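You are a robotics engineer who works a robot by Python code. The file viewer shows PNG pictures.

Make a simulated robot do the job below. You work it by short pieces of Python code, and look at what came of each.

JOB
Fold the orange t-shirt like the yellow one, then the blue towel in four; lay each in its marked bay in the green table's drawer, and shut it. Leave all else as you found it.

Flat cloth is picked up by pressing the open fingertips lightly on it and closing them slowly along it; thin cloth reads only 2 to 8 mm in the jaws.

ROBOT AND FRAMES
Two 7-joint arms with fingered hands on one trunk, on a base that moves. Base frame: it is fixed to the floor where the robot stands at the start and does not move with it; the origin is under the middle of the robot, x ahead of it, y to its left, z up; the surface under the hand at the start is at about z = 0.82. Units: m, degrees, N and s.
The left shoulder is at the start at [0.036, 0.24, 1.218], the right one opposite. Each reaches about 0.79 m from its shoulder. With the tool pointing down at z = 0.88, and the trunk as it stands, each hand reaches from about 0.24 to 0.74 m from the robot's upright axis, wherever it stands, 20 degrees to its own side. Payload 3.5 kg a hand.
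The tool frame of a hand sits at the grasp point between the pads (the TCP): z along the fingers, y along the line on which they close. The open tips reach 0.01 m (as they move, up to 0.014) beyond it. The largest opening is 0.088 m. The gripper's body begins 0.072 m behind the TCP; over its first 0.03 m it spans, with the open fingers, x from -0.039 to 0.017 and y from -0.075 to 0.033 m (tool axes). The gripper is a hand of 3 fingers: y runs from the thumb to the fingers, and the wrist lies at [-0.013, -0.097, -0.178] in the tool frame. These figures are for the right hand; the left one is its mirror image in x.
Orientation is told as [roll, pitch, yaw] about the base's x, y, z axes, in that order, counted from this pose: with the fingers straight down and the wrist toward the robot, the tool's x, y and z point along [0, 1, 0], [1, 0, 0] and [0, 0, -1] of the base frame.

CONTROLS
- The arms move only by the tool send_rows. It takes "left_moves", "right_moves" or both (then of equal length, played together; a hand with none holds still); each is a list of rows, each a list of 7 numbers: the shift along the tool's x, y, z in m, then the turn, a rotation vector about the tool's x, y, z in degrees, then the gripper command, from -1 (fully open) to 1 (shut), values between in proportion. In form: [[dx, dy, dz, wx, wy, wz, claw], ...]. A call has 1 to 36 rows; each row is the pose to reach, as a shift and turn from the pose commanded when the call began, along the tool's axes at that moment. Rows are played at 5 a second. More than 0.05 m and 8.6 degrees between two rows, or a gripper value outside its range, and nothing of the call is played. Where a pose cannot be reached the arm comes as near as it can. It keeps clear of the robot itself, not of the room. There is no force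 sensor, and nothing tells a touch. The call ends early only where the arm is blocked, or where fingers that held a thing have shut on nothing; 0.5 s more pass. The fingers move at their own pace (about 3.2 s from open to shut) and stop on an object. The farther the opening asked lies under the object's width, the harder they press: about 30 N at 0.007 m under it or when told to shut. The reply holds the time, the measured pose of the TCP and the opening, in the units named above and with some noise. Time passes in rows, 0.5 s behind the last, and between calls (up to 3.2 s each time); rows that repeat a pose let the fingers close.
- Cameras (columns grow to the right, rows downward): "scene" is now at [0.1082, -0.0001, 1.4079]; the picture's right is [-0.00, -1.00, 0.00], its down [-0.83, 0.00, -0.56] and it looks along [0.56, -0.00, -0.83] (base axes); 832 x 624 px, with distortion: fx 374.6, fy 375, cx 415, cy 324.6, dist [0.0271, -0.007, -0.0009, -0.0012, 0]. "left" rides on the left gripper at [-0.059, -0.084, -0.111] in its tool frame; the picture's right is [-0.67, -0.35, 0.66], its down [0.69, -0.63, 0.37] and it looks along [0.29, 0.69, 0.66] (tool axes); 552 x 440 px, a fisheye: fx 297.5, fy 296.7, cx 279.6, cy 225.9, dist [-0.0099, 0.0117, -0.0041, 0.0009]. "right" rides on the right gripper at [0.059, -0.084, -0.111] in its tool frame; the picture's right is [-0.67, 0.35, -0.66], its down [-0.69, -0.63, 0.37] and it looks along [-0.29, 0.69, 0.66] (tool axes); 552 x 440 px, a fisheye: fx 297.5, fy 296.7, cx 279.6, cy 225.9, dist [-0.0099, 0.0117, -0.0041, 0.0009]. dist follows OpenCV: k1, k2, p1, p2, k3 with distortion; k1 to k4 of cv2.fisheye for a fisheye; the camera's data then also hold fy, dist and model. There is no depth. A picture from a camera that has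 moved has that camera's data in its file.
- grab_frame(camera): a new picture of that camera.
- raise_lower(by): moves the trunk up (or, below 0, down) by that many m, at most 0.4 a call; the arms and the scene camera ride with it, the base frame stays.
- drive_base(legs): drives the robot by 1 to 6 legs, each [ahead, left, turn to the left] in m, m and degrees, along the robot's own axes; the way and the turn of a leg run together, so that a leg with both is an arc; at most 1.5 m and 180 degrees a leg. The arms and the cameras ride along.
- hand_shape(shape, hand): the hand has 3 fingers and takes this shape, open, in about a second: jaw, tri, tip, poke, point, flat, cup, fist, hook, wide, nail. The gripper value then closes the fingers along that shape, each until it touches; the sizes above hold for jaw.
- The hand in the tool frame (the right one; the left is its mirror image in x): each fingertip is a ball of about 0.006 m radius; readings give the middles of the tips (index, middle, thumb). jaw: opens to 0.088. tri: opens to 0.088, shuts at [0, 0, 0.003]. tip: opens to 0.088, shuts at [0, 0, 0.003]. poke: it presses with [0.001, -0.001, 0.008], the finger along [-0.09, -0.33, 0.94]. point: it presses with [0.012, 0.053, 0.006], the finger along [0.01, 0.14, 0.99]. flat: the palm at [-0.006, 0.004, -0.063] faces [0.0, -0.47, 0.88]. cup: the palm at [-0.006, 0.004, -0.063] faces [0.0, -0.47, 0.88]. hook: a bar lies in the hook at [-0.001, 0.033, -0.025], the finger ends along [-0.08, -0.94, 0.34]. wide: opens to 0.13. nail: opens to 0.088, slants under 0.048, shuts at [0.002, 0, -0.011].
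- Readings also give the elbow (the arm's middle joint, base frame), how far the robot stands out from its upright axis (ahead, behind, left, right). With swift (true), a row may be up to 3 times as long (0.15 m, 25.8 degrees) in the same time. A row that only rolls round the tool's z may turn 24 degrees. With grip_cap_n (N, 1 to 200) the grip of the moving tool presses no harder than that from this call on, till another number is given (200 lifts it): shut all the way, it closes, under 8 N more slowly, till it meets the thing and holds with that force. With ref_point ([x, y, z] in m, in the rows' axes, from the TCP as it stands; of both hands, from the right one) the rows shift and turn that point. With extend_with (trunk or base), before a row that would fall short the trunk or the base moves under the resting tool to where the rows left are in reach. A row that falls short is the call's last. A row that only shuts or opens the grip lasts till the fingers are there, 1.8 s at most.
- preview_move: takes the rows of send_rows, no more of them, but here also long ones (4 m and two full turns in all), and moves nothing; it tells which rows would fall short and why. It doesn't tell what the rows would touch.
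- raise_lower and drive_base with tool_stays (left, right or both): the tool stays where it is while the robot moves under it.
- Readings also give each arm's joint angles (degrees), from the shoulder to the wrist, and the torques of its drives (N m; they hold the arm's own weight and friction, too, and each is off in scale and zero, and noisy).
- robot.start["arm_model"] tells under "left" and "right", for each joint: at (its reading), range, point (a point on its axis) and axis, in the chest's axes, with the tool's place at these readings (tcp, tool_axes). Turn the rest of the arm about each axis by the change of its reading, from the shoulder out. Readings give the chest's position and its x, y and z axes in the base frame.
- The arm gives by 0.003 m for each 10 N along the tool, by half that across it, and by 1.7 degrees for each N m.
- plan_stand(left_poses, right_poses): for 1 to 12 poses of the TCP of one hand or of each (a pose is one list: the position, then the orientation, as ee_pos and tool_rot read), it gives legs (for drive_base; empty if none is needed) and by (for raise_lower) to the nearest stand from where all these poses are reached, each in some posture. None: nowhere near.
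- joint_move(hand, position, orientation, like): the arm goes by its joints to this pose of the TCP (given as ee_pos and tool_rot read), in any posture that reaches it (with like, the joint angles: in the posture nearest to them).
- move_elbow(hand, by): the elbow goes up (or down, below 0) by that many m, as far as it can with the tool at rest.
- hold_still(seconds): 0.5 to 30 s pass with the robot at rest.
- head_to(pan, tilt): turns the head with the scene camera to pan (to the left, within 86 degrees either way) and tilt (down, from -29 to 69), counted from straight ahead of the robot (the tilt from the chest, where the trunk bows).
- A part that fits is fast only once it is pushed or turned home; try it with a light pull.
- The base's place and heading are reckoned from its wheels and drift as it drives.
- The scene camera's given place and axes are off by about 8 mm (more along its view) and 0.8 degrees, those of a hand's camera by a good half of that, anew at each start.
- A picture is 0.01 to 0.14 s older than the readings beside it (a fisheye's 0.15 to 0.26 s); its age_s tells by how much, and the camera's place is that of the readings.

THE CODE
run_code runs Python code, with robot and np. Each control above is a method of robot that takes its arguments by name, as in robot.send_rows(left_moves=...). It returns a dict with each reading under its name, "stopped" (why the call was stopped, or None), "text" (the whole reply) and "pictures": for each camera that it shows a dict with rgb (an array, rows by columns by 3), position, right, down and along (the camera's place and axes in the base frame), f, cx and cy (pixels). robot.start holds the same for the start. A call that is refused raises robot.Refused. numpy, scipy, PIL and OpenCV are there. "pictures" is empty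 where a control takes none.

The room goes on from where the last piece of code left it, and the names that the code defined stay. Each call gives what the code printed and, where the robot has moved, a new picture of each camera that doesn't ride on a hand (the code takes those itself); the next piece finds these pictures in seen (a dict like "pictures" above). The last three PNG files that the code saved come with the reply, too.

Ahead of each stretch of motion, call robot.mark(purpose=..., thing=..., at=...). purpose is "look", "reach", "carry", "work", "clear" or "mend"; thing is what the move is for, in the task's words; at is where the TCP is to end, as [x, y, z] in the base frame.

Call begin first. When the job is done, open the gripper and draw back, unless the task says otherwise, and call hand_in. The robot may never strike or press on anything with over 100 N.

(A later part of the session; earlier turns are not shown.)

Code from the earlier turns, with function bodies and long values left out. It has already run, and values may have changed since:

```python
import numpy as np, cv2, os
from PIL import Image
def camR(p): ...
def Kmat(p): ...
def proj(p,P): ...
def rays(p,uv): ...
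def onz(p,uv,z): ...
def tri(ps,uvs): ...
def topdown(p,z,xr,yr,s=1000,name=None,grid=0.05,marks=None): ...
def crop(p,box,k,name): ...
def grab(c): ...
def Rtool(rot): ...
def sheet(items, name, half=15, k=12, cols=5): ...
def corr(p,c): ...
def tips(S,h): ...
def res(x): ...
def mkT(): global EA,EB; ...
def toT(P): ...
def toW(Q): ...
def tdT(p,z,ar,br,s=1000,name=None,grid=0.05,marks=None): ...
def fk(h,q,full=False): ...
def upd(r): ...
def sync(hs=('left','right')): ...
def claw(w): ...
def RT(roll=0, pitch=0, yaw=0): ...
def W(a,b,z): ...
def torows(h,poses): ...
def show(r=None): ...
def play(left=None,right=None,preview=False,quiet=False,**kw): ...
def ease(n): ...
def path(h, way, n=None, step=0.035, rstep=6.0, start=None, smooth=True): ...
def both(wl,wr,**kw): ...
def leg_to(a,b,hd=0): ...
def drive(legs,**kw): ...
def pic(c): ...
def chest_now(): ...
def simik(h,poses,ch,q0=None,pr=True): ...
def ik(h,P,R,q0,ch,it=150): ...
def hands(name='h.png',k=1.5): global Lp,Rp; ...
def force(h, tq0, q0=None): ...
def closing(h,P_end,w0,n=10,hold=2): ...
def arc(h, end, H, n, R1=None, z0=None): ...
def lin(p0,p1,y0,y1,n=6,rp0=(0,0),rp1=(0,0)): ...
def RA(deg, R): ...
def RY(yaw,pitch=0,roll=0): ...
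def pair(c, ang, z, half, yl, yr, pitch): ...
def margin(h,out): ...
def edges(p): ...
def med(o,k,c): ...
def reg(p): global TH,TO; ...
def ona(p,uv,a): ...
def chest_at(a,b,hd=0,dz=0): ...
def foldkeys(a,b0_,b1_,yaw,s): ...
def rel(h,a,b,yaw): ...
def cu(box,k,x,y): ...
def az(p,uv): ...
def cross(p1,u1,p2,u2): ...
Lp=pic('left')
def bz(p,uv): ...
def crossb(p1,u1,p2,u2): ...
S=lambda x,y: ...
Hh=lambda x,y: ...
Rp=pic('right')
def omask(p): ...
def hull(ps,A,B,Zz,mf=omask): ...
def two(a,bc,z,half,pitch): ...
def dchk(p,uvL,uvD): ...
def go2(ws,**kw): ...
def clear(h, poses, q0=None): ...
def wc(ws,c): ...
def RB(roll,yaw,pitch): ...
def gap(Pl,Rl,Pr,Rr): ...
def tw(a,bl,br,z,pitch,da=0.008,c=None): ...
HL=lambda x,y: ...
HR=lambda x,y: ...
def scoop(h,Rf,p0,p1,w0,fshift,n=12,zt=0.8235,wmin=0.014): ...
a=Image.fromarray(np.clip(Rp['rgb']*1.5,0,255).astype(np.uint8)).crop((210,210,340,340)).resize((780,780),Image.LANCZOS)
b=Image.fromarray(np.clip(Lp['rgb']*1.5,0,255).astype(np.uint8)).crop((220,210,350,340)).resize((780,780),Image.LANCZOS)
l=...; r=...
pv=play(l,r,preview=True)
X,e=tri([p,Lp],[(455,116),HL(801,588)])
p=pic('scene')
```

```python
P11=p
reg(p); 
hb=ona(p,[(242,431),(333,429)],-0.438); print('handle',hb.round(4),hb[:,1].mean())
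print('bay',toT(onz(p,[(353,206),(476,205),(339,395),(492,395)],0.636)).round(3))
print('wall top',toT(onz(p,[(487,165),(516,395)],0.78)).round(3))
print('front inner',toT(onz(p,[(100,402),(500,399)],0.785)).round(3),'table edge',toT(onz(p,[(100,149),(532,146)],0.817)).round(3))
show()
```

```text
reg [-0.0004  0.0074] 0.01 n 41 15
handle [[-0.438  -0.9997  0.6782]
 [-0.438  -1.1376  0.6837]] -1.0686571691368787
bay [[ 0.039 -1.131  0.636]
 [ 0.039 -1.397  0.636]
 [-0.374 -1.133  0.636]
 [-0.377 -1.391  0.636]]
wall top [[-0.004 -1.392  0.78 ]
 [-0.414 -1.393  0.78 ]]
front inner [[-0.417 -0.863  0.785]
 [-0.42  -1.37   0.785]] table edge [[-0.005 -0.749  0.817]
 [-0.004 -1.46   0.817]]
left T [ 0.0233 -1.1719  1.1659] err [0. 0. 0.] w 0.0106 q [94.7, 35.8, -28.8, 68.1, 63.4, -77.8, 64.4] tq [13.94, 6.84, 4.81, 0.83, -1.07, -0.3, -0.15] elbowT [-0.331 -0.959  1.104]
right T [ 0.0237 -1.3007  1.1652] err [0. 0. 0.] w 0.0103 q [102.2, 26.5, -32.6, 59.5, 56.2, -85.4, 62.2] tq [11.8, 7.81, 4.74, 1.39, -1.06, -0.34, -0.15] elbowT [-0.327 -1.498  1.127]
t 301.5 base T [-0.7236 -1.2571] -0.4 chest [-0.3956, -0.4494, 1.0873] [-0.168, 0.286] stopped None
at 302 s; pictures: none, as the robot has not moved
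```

```python
def tc(a,bc,z,pitch,c=None,hf=0.063): return tw(a,bc+hf,bc-hf,z,pitch,0.0,c)
ws=[tc(-0.07,-1.244,1.16,-25),tc(-0.12,-1.248,1.125,-24),tc(-0.115,-1.25,1.06,-23),tc(-0.06,-1.25,0.995,-22),tc(-0.025,-1.25,0.965,-21)]
l,r=go2(ws,step=0.018)
ws2=[tc(-0.03,-1.252,0.93,-21),tc(-0.15,-1.254,0.83,-15),tc(-0.225,-1.254,0.768,-6),tc(-0.27,-1.254,0.728,0),tc(-0.315,-1.254,0.676,8)]
clear('right',r[::5]+[w[1] for w in ws2]); clear('left',l[::5]+[w[0] for w in ws2])
pv=play(l,r,preview=True)
if 'every row' in pv['text']:
    play(l,r)
    p=pic('scene'); hands('h.png'); crop(p,(280,0,580,470),2.4,'c1.png')
```

```text
right [ 0.013 -1.301  1.165] e0.000 [101.  27. -32.  63.  57. -88.  64.] cam 0.510 body 0.534 thumb 0.536 forearm 0.292 elb [-0.32 -1.5   1.12]
right [-0.065 -1.307  1.161] e0.000 [  94.   32.  -29.   88.   66. -109.   81.] cam 0.467 body 0.487 thumb 0.484 forearm 0.264 elb [-0.32 -1.54  1.09]
right [-0.118 -1.313  1.082] e0.000 [  82.   34.  -31.  107.   67. -117.   93.] cam 0.378 body 0.397 thumb 0.392 forearm 0.203 elb [-0.34 -1.57  1.03]
right [-0.064 -1.313  0.999] e0.000 [ 75.  33. -37.  97.  52. -97.  82.] cam 0.340 body 0.365 thumb 0.370 forearm 0.166 elb [-0.35 -1.57  1.  ]
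right [-0.03  -1.315  0.93 ] e0.000 [ 72.  31. -41.  86.  43. -81.  77.] cam 0.319 body 0.349 thumb 0.362 forearm 0.145 elb [-0.36 -1.57  0.98]
right [-0.15  -1.317  0.83 ] e0.000 [ 54.  33. -45. 109.  39. -94.  89.] cam 0.176 body 0.205 thumb 0.217 forearm 0.058 elb [-0.41 -1.6   0.9 ]
right [-0.225 -1.317  0.768] e0.000 [  45.   32.  -48.  116.   41. -100.   94.] cam 0.101 body 0.126 thumb 0.137 forearm 0.028 elb [-0.45 -1.61  0.87]
right [-0.27  -1.317  0.728] e0.000 [  40.   32.  -51.  118.   42. -102.   96.] cam 0.055 body 0.080 thumb 0.094 forearm 0.021 elb [-0.47 -1.61  0.85]
right [-0.315 -1.317  0.676] e0.000 [  36.   31.  -55.  115.   43. -100.   96.] cam 0.009 body 0.043 thumb 0.057 forearm 0.008 elb [-0.5  -1.61  0.84]
left [ 0.013 -1.173  1.166] e0.000 [ 94.  37. -29.  71.  64. -80.  67.] cam 0.515 body 0.530 thumb 0.534 forearm 0.270 elb [-0.33 -0.96  1.1 ]
left [-0.066 -1.181  1.161] e0.000 [ 88.  42. -28.  94.  69. -95.  84.] cam 0.473 body 0.482 thumb 0.481 forearm 0.249 elb [-0.34 -0.92  1.08]
left [-0.118 -1.187  1.082] e0.000 [ 76.  44. -30. 112.  66. -99.  95.] cam 0.383 body 0.391 thumb 0.389 forearm 0.194 elb [-0.36 -0.89  1.03]
left [-0.064 -1.187  0.999] e0.000 [ 70.  40. -34. 101.  53. -81.  84.] cam 0.344 body 0.361 thumb 0.368 forearm 0.151 elb [-0.37 -0.9   0.99]
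left [-0.03  -1.189  0.93 ] e0.000 [ 67.  36. -37.  90.  45. -67.  77.] cam 0.321 body 0.346 thumb 0.361 forearm 0.127 elb [-0.37 -0.92  0.96]
left [-0.15  -1.191  0.83 ] e0.000 [ 48.  38. -40. 112.  37. -75.  87.] cam 0.179 body 0.202 thumb 0.216 forearm 0.052 elb [-0.44 -0.88  0.9 ]
left [-0.225 -1.191  0.768] e0.000 [ 39.  40. -44. 118.  38. -78.  89.] cam 0.103 body 0.124 thumb 0.136 forearm 0.040 elb [-0.48 -0.87  0.87]
left [-0.27  -1.191  0.728] e0.000 [ 35.  40. -47. 120.  38. -77.  89.] cam 0.058 body 0.078 thumb 0.095 forearm 0.031 elb [-0.5  -0.86  0.86]
left [-0.315 -1.191  0.676] e0.000 [ 31.  40. -52. 117.  40. -75.  87.] cam 0.010 body 0.043 thumb 0.057 forearm 0.007 elb [-0.52 -0.86  0.85]
every row is in reach
left T [-0.0254 -1.186   0.9645] err [-0.0002  0.0011 -0.0005] w 0.0103 q [70.1, 36.7, -35.4, 89.6, 49.4, -71.5, 76.4] tq [13.01, 4.33, 5.52, 2.58, -0.48, 0.17, 0.01] elbowT [-0.366 -0.918  0.982]
right T [-0.0256 -1.3118  0.9643] err [-0.0003  0.0013 -0.0007] w 0.0094 q [75.8, 30.8, -39.1, 86.0, 46.9, -85.3, 76.1] tq [11.15, 4.81, 5.86, 3.21, -0.55, 0.15, 0.03] elbowT [-0.351 -1.56   0.995]
t 307.8 base T [-0.7236 -1.257 ] -0.4 chest [-0.3956, -0.4482, 1.0874] [-0.168, 0.286] stopped None
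at 308 s; pictures: scene, h.png, c1.png
```

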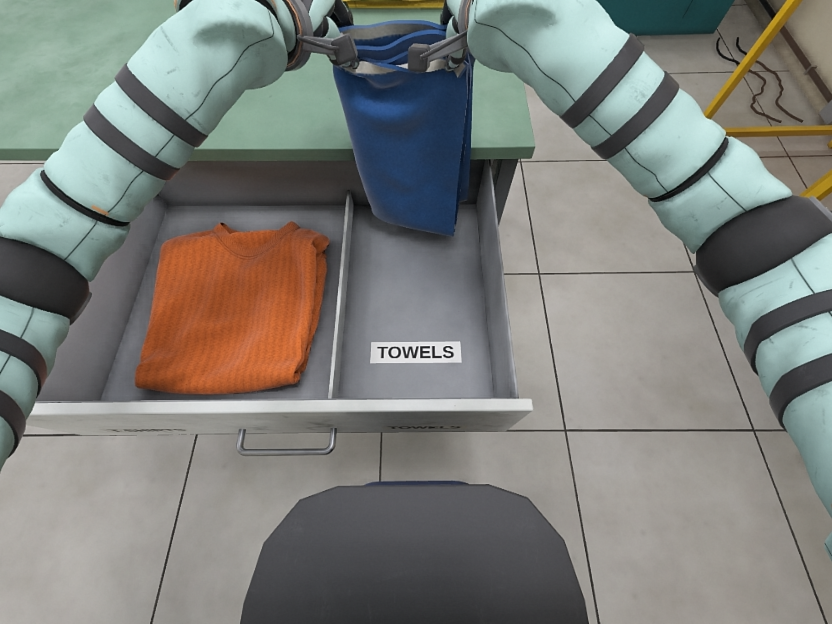

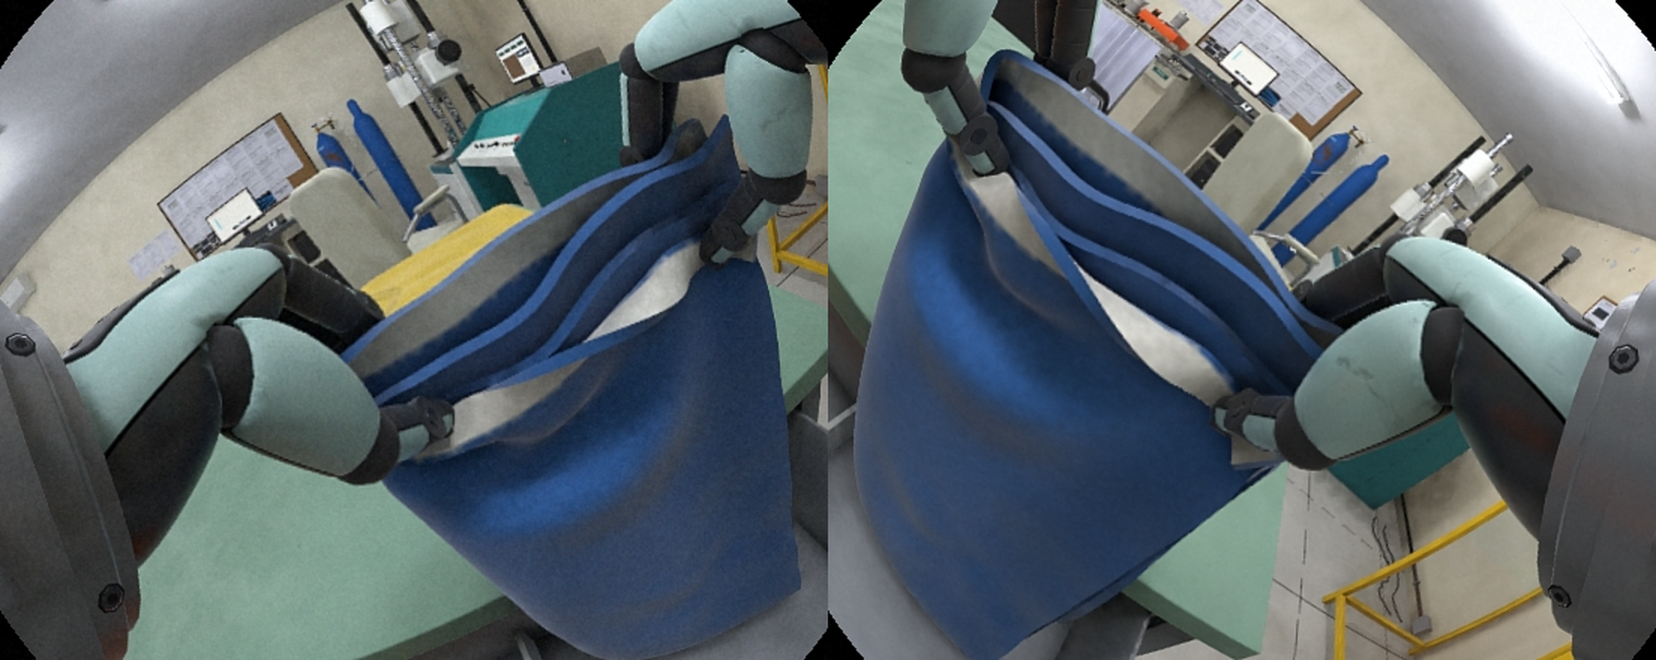

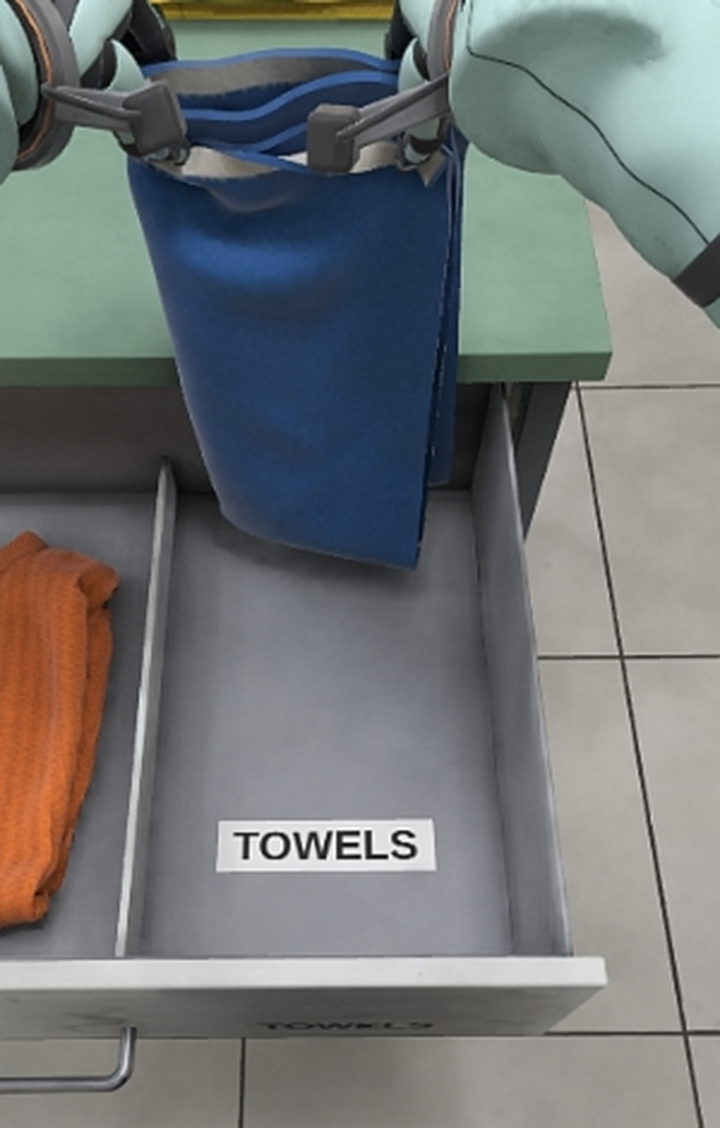

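```python
X,e=tri([p,Lp],[(453.5,237),HL(801,590)]); print('near half corner',toT(X),e)
ws=[tc(-0.024,-1.251,0.94,-21),tc(-0.04,-1.252,0.918,-21),tc(-0.075,-1.253,0.89,-20),tc(-0.11,-1.254,0.845,-17),tc(-0.165,-1.254,0.80,-12),tc(-0.22,-1.254,0.765,-6)]
l,r=go2(ws,step=0.017)
pv=play(l,r,preview=True)
if 'every row' in pv['text']:
    play(l,r)
    p=pic('scene'); hands('h.png'); crop(p,(280,150,580,470),3,'c1.png')
```

```text
near half corner [[-0.0798 -1.337   0.6795]] [0.0002334404316823412, 0.00023344043168236484]
every row is in reach
left T [-0.2207 -1.1904  0.7647] err [-0.0006  0.0007 -0.0003] w 0.0099 q [39.3, 39.0, -43.5, 117.1, 38.6, -76.9, 87.8] tq [8.72, 2.56, 4.68, 3.69, -0.3, 0.06, 0.03] elbowT [-0.48  -0.868  0.871]
right T [-0.2203 -1.3158  0.7643] err [-0.0001  0.0012 -0.0007] w 0.0087 q [45.2, 31.5, -47.6, 114.7, 40.8, -99.6, 92.7] tq [7.24, 2.49, 4.89, 4.81, -0.3, -0.09, 0.03] elbowT [-0.454 -1.605  0.868]
t 313.8 base T [-0.7236 -1.257 ] -0.4 chest [-0.397, -0.4479, 1.0874] [-0.168, 0.286] stopped None
at 314 s; pictures: scene, h.png, c1.png
```

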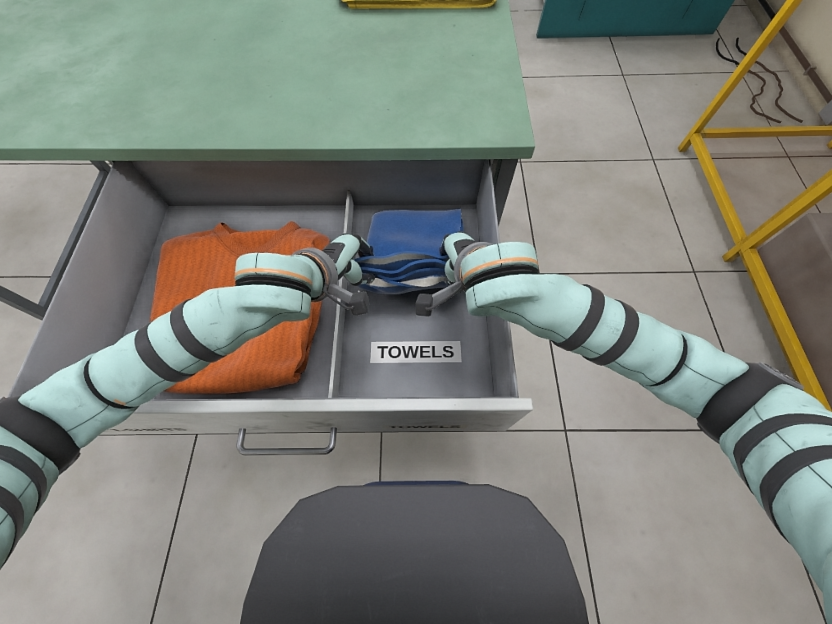

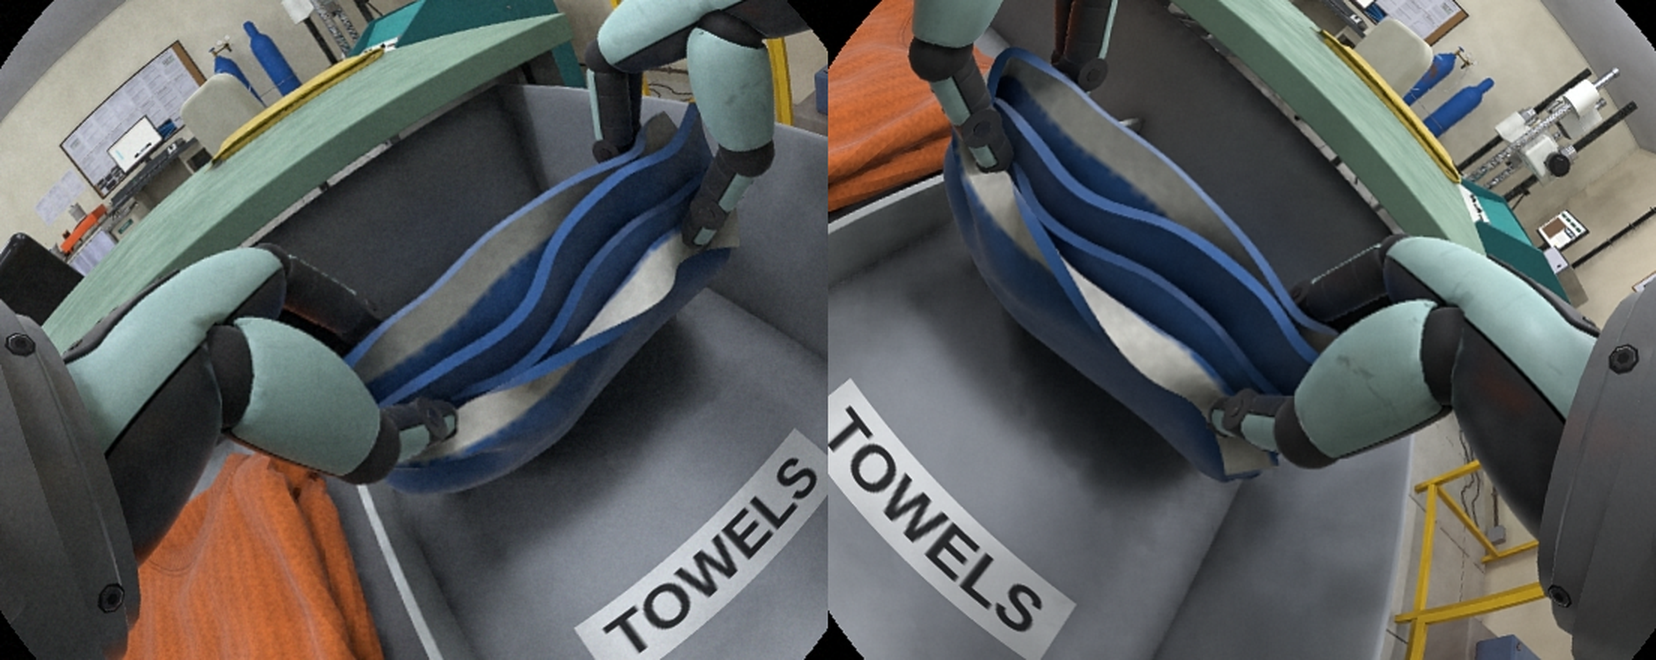

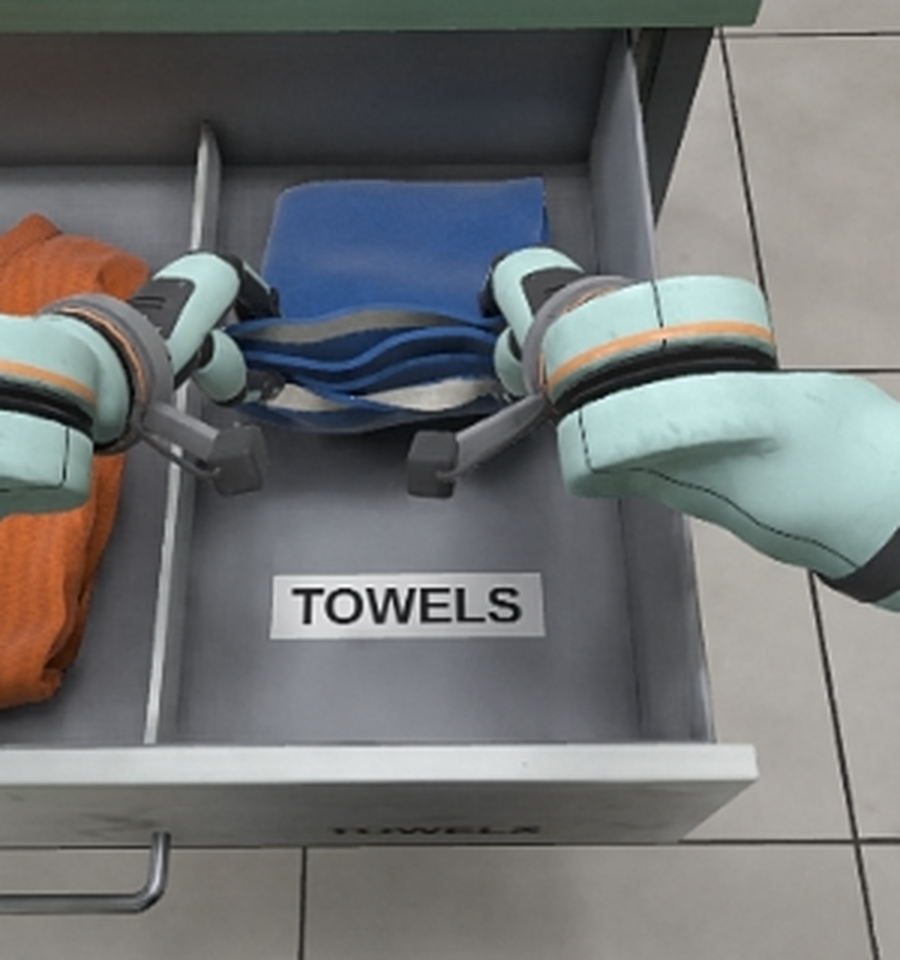

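```python
print(toT(onz(p,[(373,214),(460,210)],0.665)).round(3))
ws=[tc(-0.265,-1.255,0.728,-1),tc(-0.298,-1.256,0.698,3),tc(-0.314,-1.256,0.68,6)]
l,r=go2(ws,step=0.015)
clear('right',r[-2:]); clear('left',l[-2:])
pv=play(l,r,preview=True)
if 'every row' in pv['text']:
    play(l,r)
    p=pic('scene'); hands('h.png'); crop(p,(280,150,580,470),3,'c1.png')
```

```text
[[-0.009 -1.178  0.665]
 [-0.001 -1.356  0.665]]
right [-0.308 -1.319  0.687] e0.000 [  35.   32.  -54.  117.   40. -100.   95.] cam 0.012 body 0.044 thumb 0.061 forearm 0.012 elb [-0.5  -1.62  0.84]
right [-0.314 -1.319  0.68 ] e0.000 [  35.   31.  -54.  116.   40. -100.   95.] cam 0.006 body 0.040 thumb 0.056 forearm 0.010 elb [-0.5  -1.62  0.84]
left [-0.308 -1.193  0.687] e0.000 [ 30.  39. -50. 119.  37. -75.  87.] cam 0.014 body 0.044 thumb 0.061 forearm 0.010 elb [-0.52 -0.86  0.85]
left [-0.314 -1.193  0.68 ] e0.000 [ 30.  39. -51. 118.  37. -75.  87.] cam 0.008 body 0.040 thumb 0.056 forearm 0.006 elb [-0.53 -0.86  0.85]
every row is in reach
left T [-0.3146 -1.1928  0.6803] err [-0.0005  0.0003  0.0003] w 0.0097 q [30.0, 39.1, -50.8, 118.7, 37.1, -75.7, 87.6] tq [5.73, 2.31, 3.26, 4.15, -0.23, 0.14, -0.05] elbowT [-0.527 -0.86   0.849]
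right T [-0.3142 -1.3177  0.6799] err [ 0.      0.0013 -0.0001] w 0.008 q [35.4, 31.5, -54.5, 116.8, 40.6, -100.1, 96.0] tq [6.15, 1.97, 4.13, 4.95, -0.15, 0.01, -0.05] elbowT [-0.503 -1.616  0.839]
t 319.3 base T [-0.7236 -1.257 ] -0.4 chest [-0.3975, -0.4479, 1.0872] [-0.168, 0.286] stopped None
at 319 s; pictures: scene, h.png, c1.png
```

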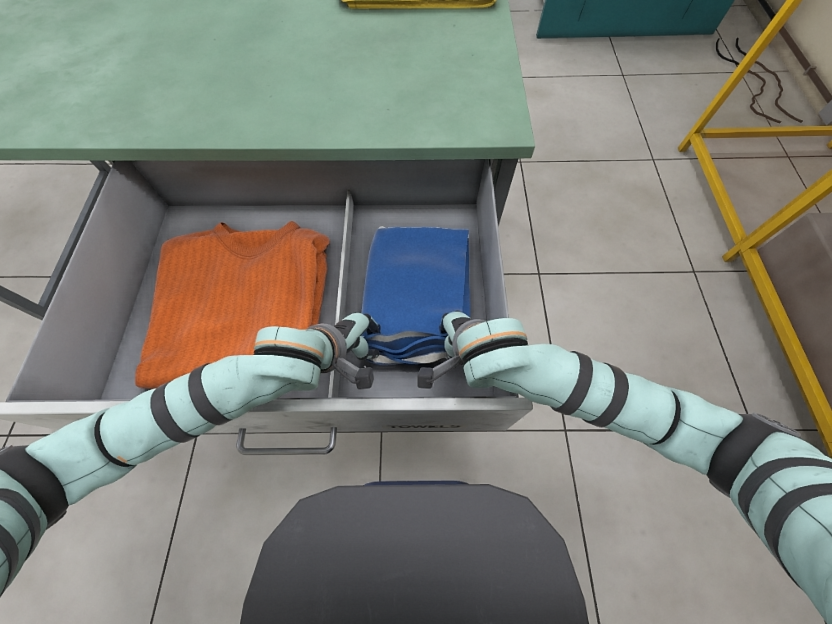

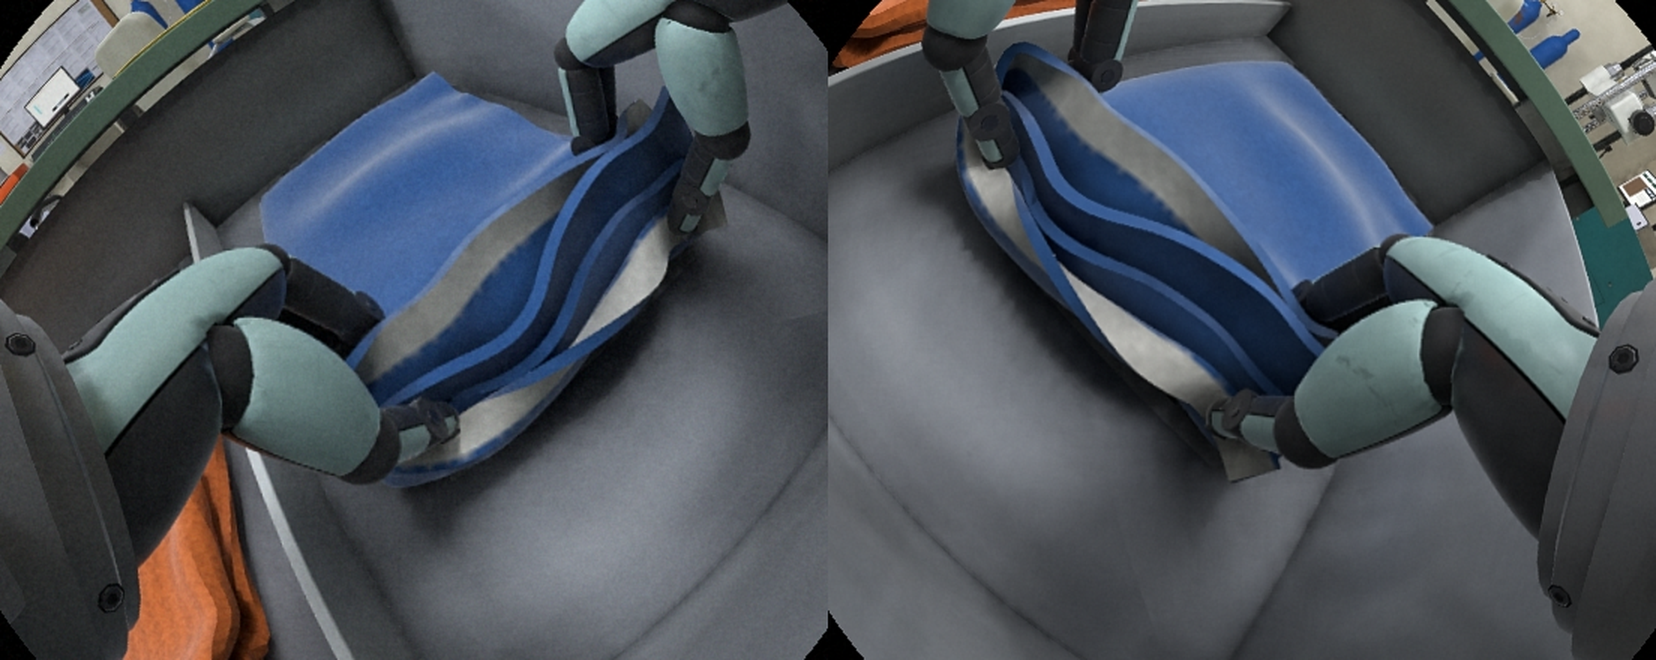

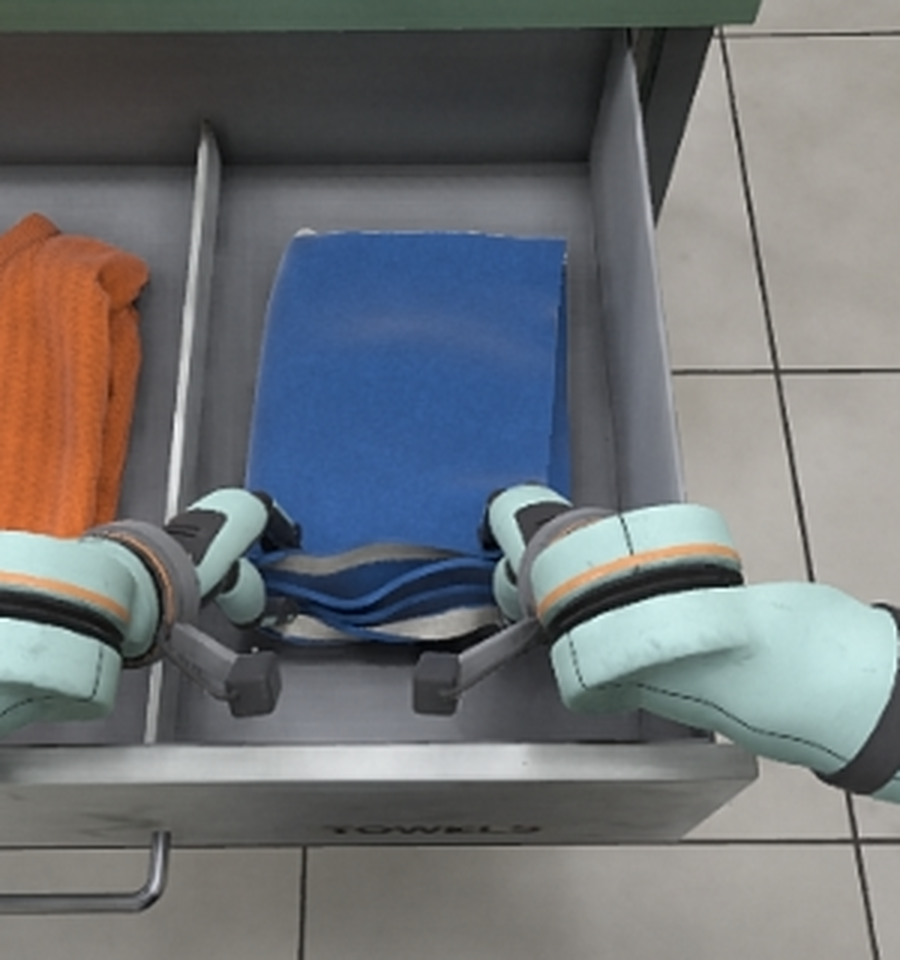

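```python
c1=claw(0.036)
g=tc(-0.324,-1.256,0.678,9,c1)
l0=path('left',[g[0]],n=5); r0=path('right',[g[1]],n=5)
ws=[tc(-0.344,-1.256,0.683,14,c1),tc(-0.361,-1.255,0.705,19,c1),tc(-0.352,-1.25,0.755,14,c1)]
wl=[w[0] for w in ws]+[(W(-0.315,-1.14,0.82),RB(-12,-20,2),c1),(W(-0.30,-1.03,0.85),RY(-45,-15),c1)]
wr=[w[1] for w in ws]+[(W(-0.29,-1.36,0.835),RB(2,6,0),c1),(W(-0.20,-1.50,0.87),RY(6,-15),c1)]
l=path('left',wl,n=19,start=l0[-1],step=0.025,rstep=3.5); r=path('right',wr,n=19,start=r0[-1],step=0.025,rstep=3.5)
clear('right',r[::2]); clear('left',l[::2])
print([round(gap(x[0],x[1],y[0],y[1]),3) for x,y in zip(l,r)])
pv=play(l0+l,r0+r,preview=True)
if 'every row' in pv['text']:
    robot.mark(purpose='clear',thing='blue towel',at=list(map(float,r[-1][0])))
    play(l0+l,r0+r)
    p=pic('scene'); hands('h.png'); crop(p,(280,150,580,470),3,'c1.png')
```

```text
right [-0.331 -1.319  0.679] e0.000 [  35.   31.  -54.  117.   46. -104.   96.] cam 0.002 body 0.031 thumb 0.043 forearm 0.012 elb [-0.5  -1.61  0.84]
right [-0.349 -1.319  0.686] e0.000 [  35.   30.  -52.  119.   54. -110.   99.] cam 0.006 body 0.022 thumb 0.030 forearm 0.017 elb [-0.5  -1.61  0.83]
right [-0.36  -1.317  0.718] e0.000 [  36.   29.  -50.  124.   64. -122.  105.] cam 0.035 body 0.038 thumb 0.022 forearm 0.024 elb [-0.5  -1.6   0.84]
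right [-0.348 -1.314  0.766] e0.000 [  39.   28.  -47.  129.   69. -132.  112.] cam 0.077 body 0.079 thumb 0.046 forearm 0.019 elb [-0.48 -1.6   0.84]
right [-0.319 -1.334  0.81 ] e0.000 [  43.   32.  -42.  133.   72. -135.  113.] cam 0.115 body 0.120 thumb 0.091 forearm 0.025 elb [-0.46 -1.61  0.86]
right [-0.285 -1.365  0.838] e0.000 [  43.   37.  -37.  134.   69. -129.  105.] cam 0.138 body 0.148 thumb 0.125 forearm 0.040 elb [-0.46 -1.64  0.88]
right [-0.257 -1.399  0.853] e0.000 [  42.   43.  -31.  134.   64. -119.   95.] cam 0.152 body 0.166 thumb 0.150 forearm 0.056 elb [-0.47 -1.66  0.89]
right [-0.233 -1.437  0.864] e0.000 [  38.   48.  -26.  133.   60. -108.   85.] cam 0.162 body 0.179 thumb 0.169 forearm 0.075 elb [-0.49 -1.69  0.91]
right [-0.214 -1.472  0.869] e0.000 [ 35.  53. -21. 130.  57. -97.  77.] cam 0.168 body 0.188 thumb 0.183 forearm 0.093 elb [-0.51 -1.71  0.92]
right [-0.2  -1.5   0.87] e0.000 [ 31.  56. -17. 128.  55. -88.  71.] cam 0.170 body 0.193 thumb 0.192 forearm 0.105 elb [-0.52 -1.73  0.92]
left [-0.332 -1.193  0.679] e0.000 [ 31.  40. -51. 119.  43. -78.  87.] cam 0.005 body 0.031 thumb 0.043 forearm 0.011 elb [-0.52 -0.86  0.85]
left [-0.352 -1.193  0.689] e0.000 [ 32.  41. -51. 122.  51. -84.  89.] cam 0.013 body 0.020 thumb 0.028 forearm 0.022 elb [-0.52 -0.85  0.86]
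left [-0.358 -1.19   0.728] e0.000 [ 35.  43. -49. 128.  59. -92.  95.] cam 0.051 body 0.041 thumb 0.023 forearm 0.047 elb [-0.5  -0.85  0.87]
left [-0.344 -1.181  0.774] e0.000 [ 38.  46. -46. 134.  61. -96.  97.] cam 0.090 body 0.081 thumb 0.051 forearm 0.061 elb [-0.49 -0.84  0.89]
left [-0.323 -1.156  0.808] e0.000 [ 39.  52. -42. 137.  63. -92.  89.] cam 0.114 body 0.111 thumb 0.084 forearm 0.084 elb [-0.49 -0.81  0.91]
left [-0.312 -1.128  0.826] e0.000 [ 36.  59. -37. 139.  62. -82.  77.] cam 0.122 body 0.124 thumb 0.100 forearm 0.113 elb [-0.51 -0.79  0.94]
left [-0.306 -1.1    0.838] e0.000 [ 32.  67. -31. 139.  63. -69.  63.] cam 0.125 body 0.132 thumb 0.110 forearm 0.141 elb [-0.53 -0.76  0.97]
left [-0.302 -1.072  0.846] e0.000 [ 27.  75. -26. 138.  65. -55.  48.] cam 0.124 body 0.137 thumb 0.116 forearm 0.156 elb [-0.56 -0.74  1.  ]
left [-0.3   -1.048  0.849] e0.000 [ 21.  82. -23. 136.  69. -43.  34.] cam 0.121 body 0.138 thumb 0.119 forearm 0.158 elb [-0.57 -0.73  1.03]
left [-0.3  -1.03  0.85] e0.000 [ 18.  87. -22. 134.  73. -33.  22.] cam 0.117 body 0.137 thumb 0.119 forearm 0.156 elb [-0.59 -0.72  1.06]
[np.float64(0.074), np.float64(0.074), np.float64(0.074), np.float64(0.074), np.float64(0.075), np.float64(0.076), np.float64(0.082), np.float64(0.1), np.float64(0.128), np.float64(0.16), np.float64(0.195), np.float64(0.232), np.float64(0.271), np.float64(0.31), np.float64(0.348), np.float64(0.384), np.float64(0.418), np.float64(0.447), np.float64(0.471)]
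every row is in reach
left T [-0.3003 -1.0297  0.8493] err [-0.0002  0.0004 -0.0007] w 0.0357 q [18.8, 89.4, -24.1, 134.5, 71.2, -30.4, 23.6] tq [5.07, 8.13, 5.04, 1.39, -0.12, 0.22, 0.06] elbowT [-0.586 -0.721  1.066]
right T [-0.2005 -1.4991  0.8698] err [-0.0003  0.001  -0.0002] w 0.0347 q [31.7, 56.0, -17.4, 128.4, 55.1, -88.8, 71.4] tq [6.32, 6.72, 5.15, 3.12, -0.39, 0.04, 0.05] elbowT [-0.523 -1.728  0.924]
t 324.7 base T [-0.7236 -1.257 ] -0.4 chest [-0.3977, -0.4478, 1.0875] [-0.168, 0.286] stopped None
at 325 s; pictures: scene, h.png, c1.png
```

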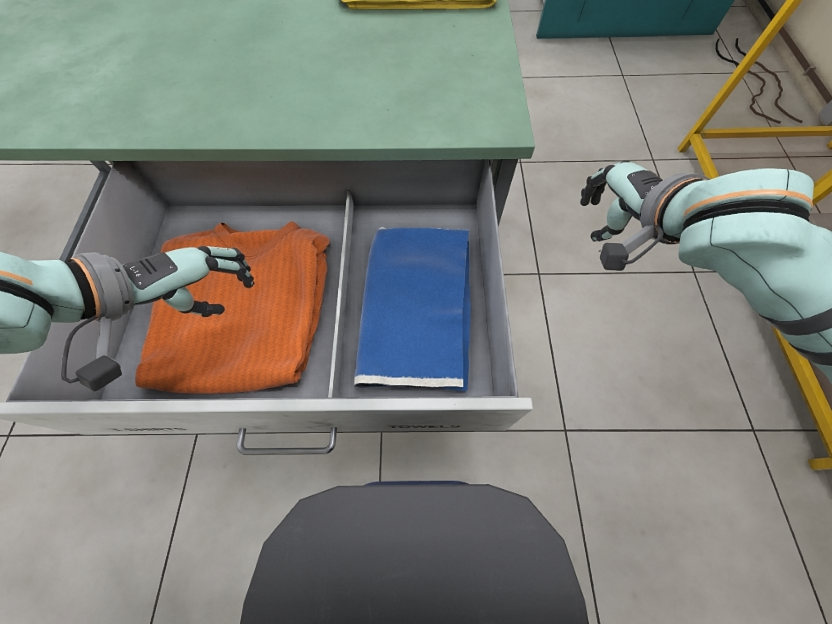

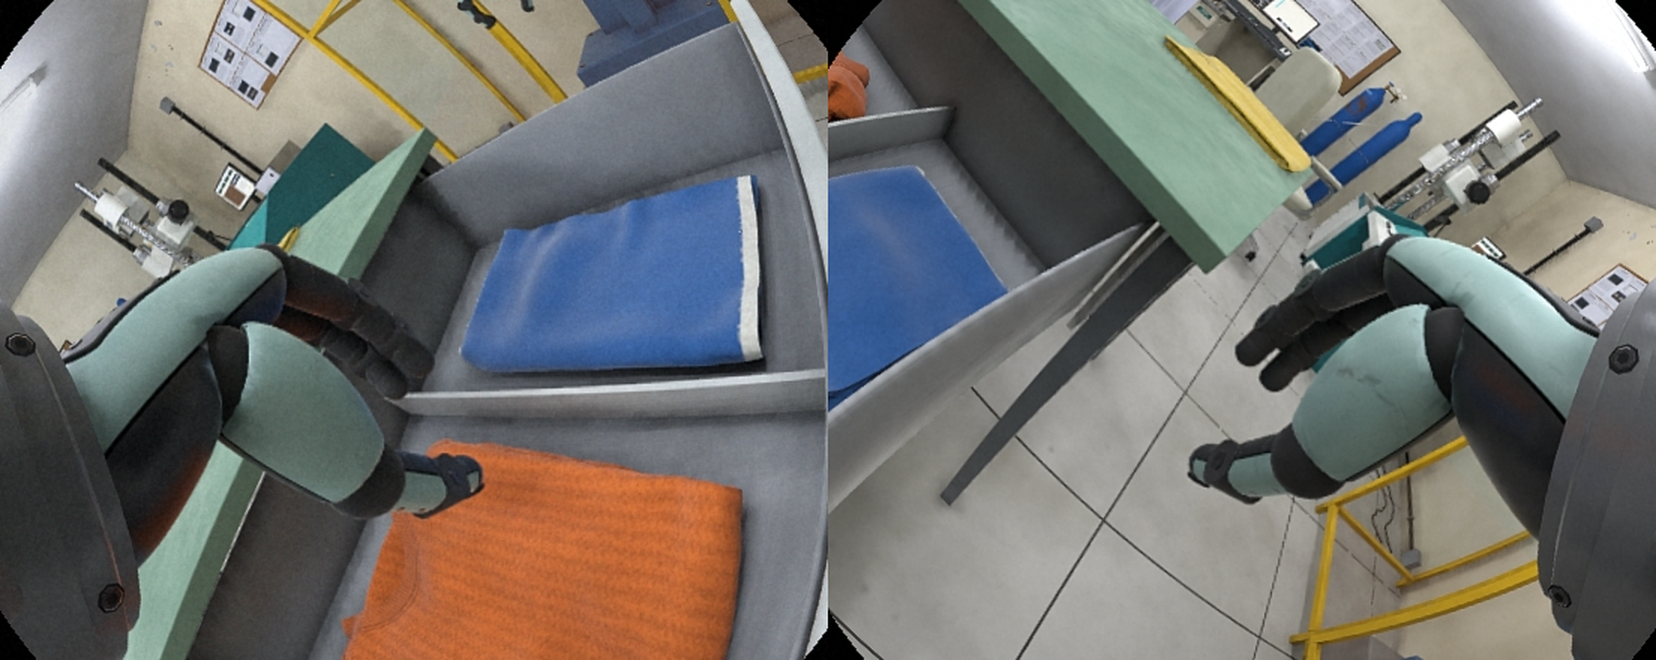

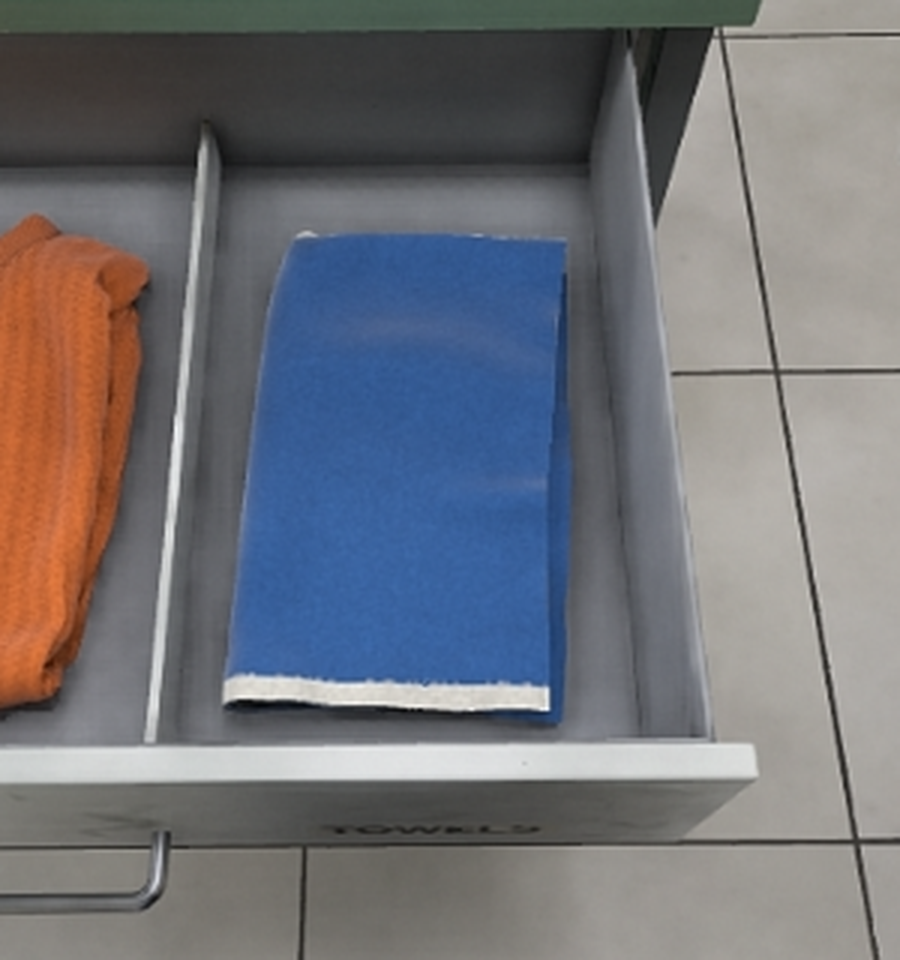

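```python
P12=p
tdT(p,0.655,(-0.45,0.08),(-1.42,-0.68),1500,'td.png')
crop(p,(340,350,490,405),9,'c1.png')
a=Image.fromarray(np.clip(Lp['rgb']*1.4,0,255).astype(np.uint8)).crop((420,95,552,265)).resize((792,1020),Image.LANCZOS); a.save('c2.png')
```

```text
at 325 s; pictures: td.png, c1.png, c2.png
```

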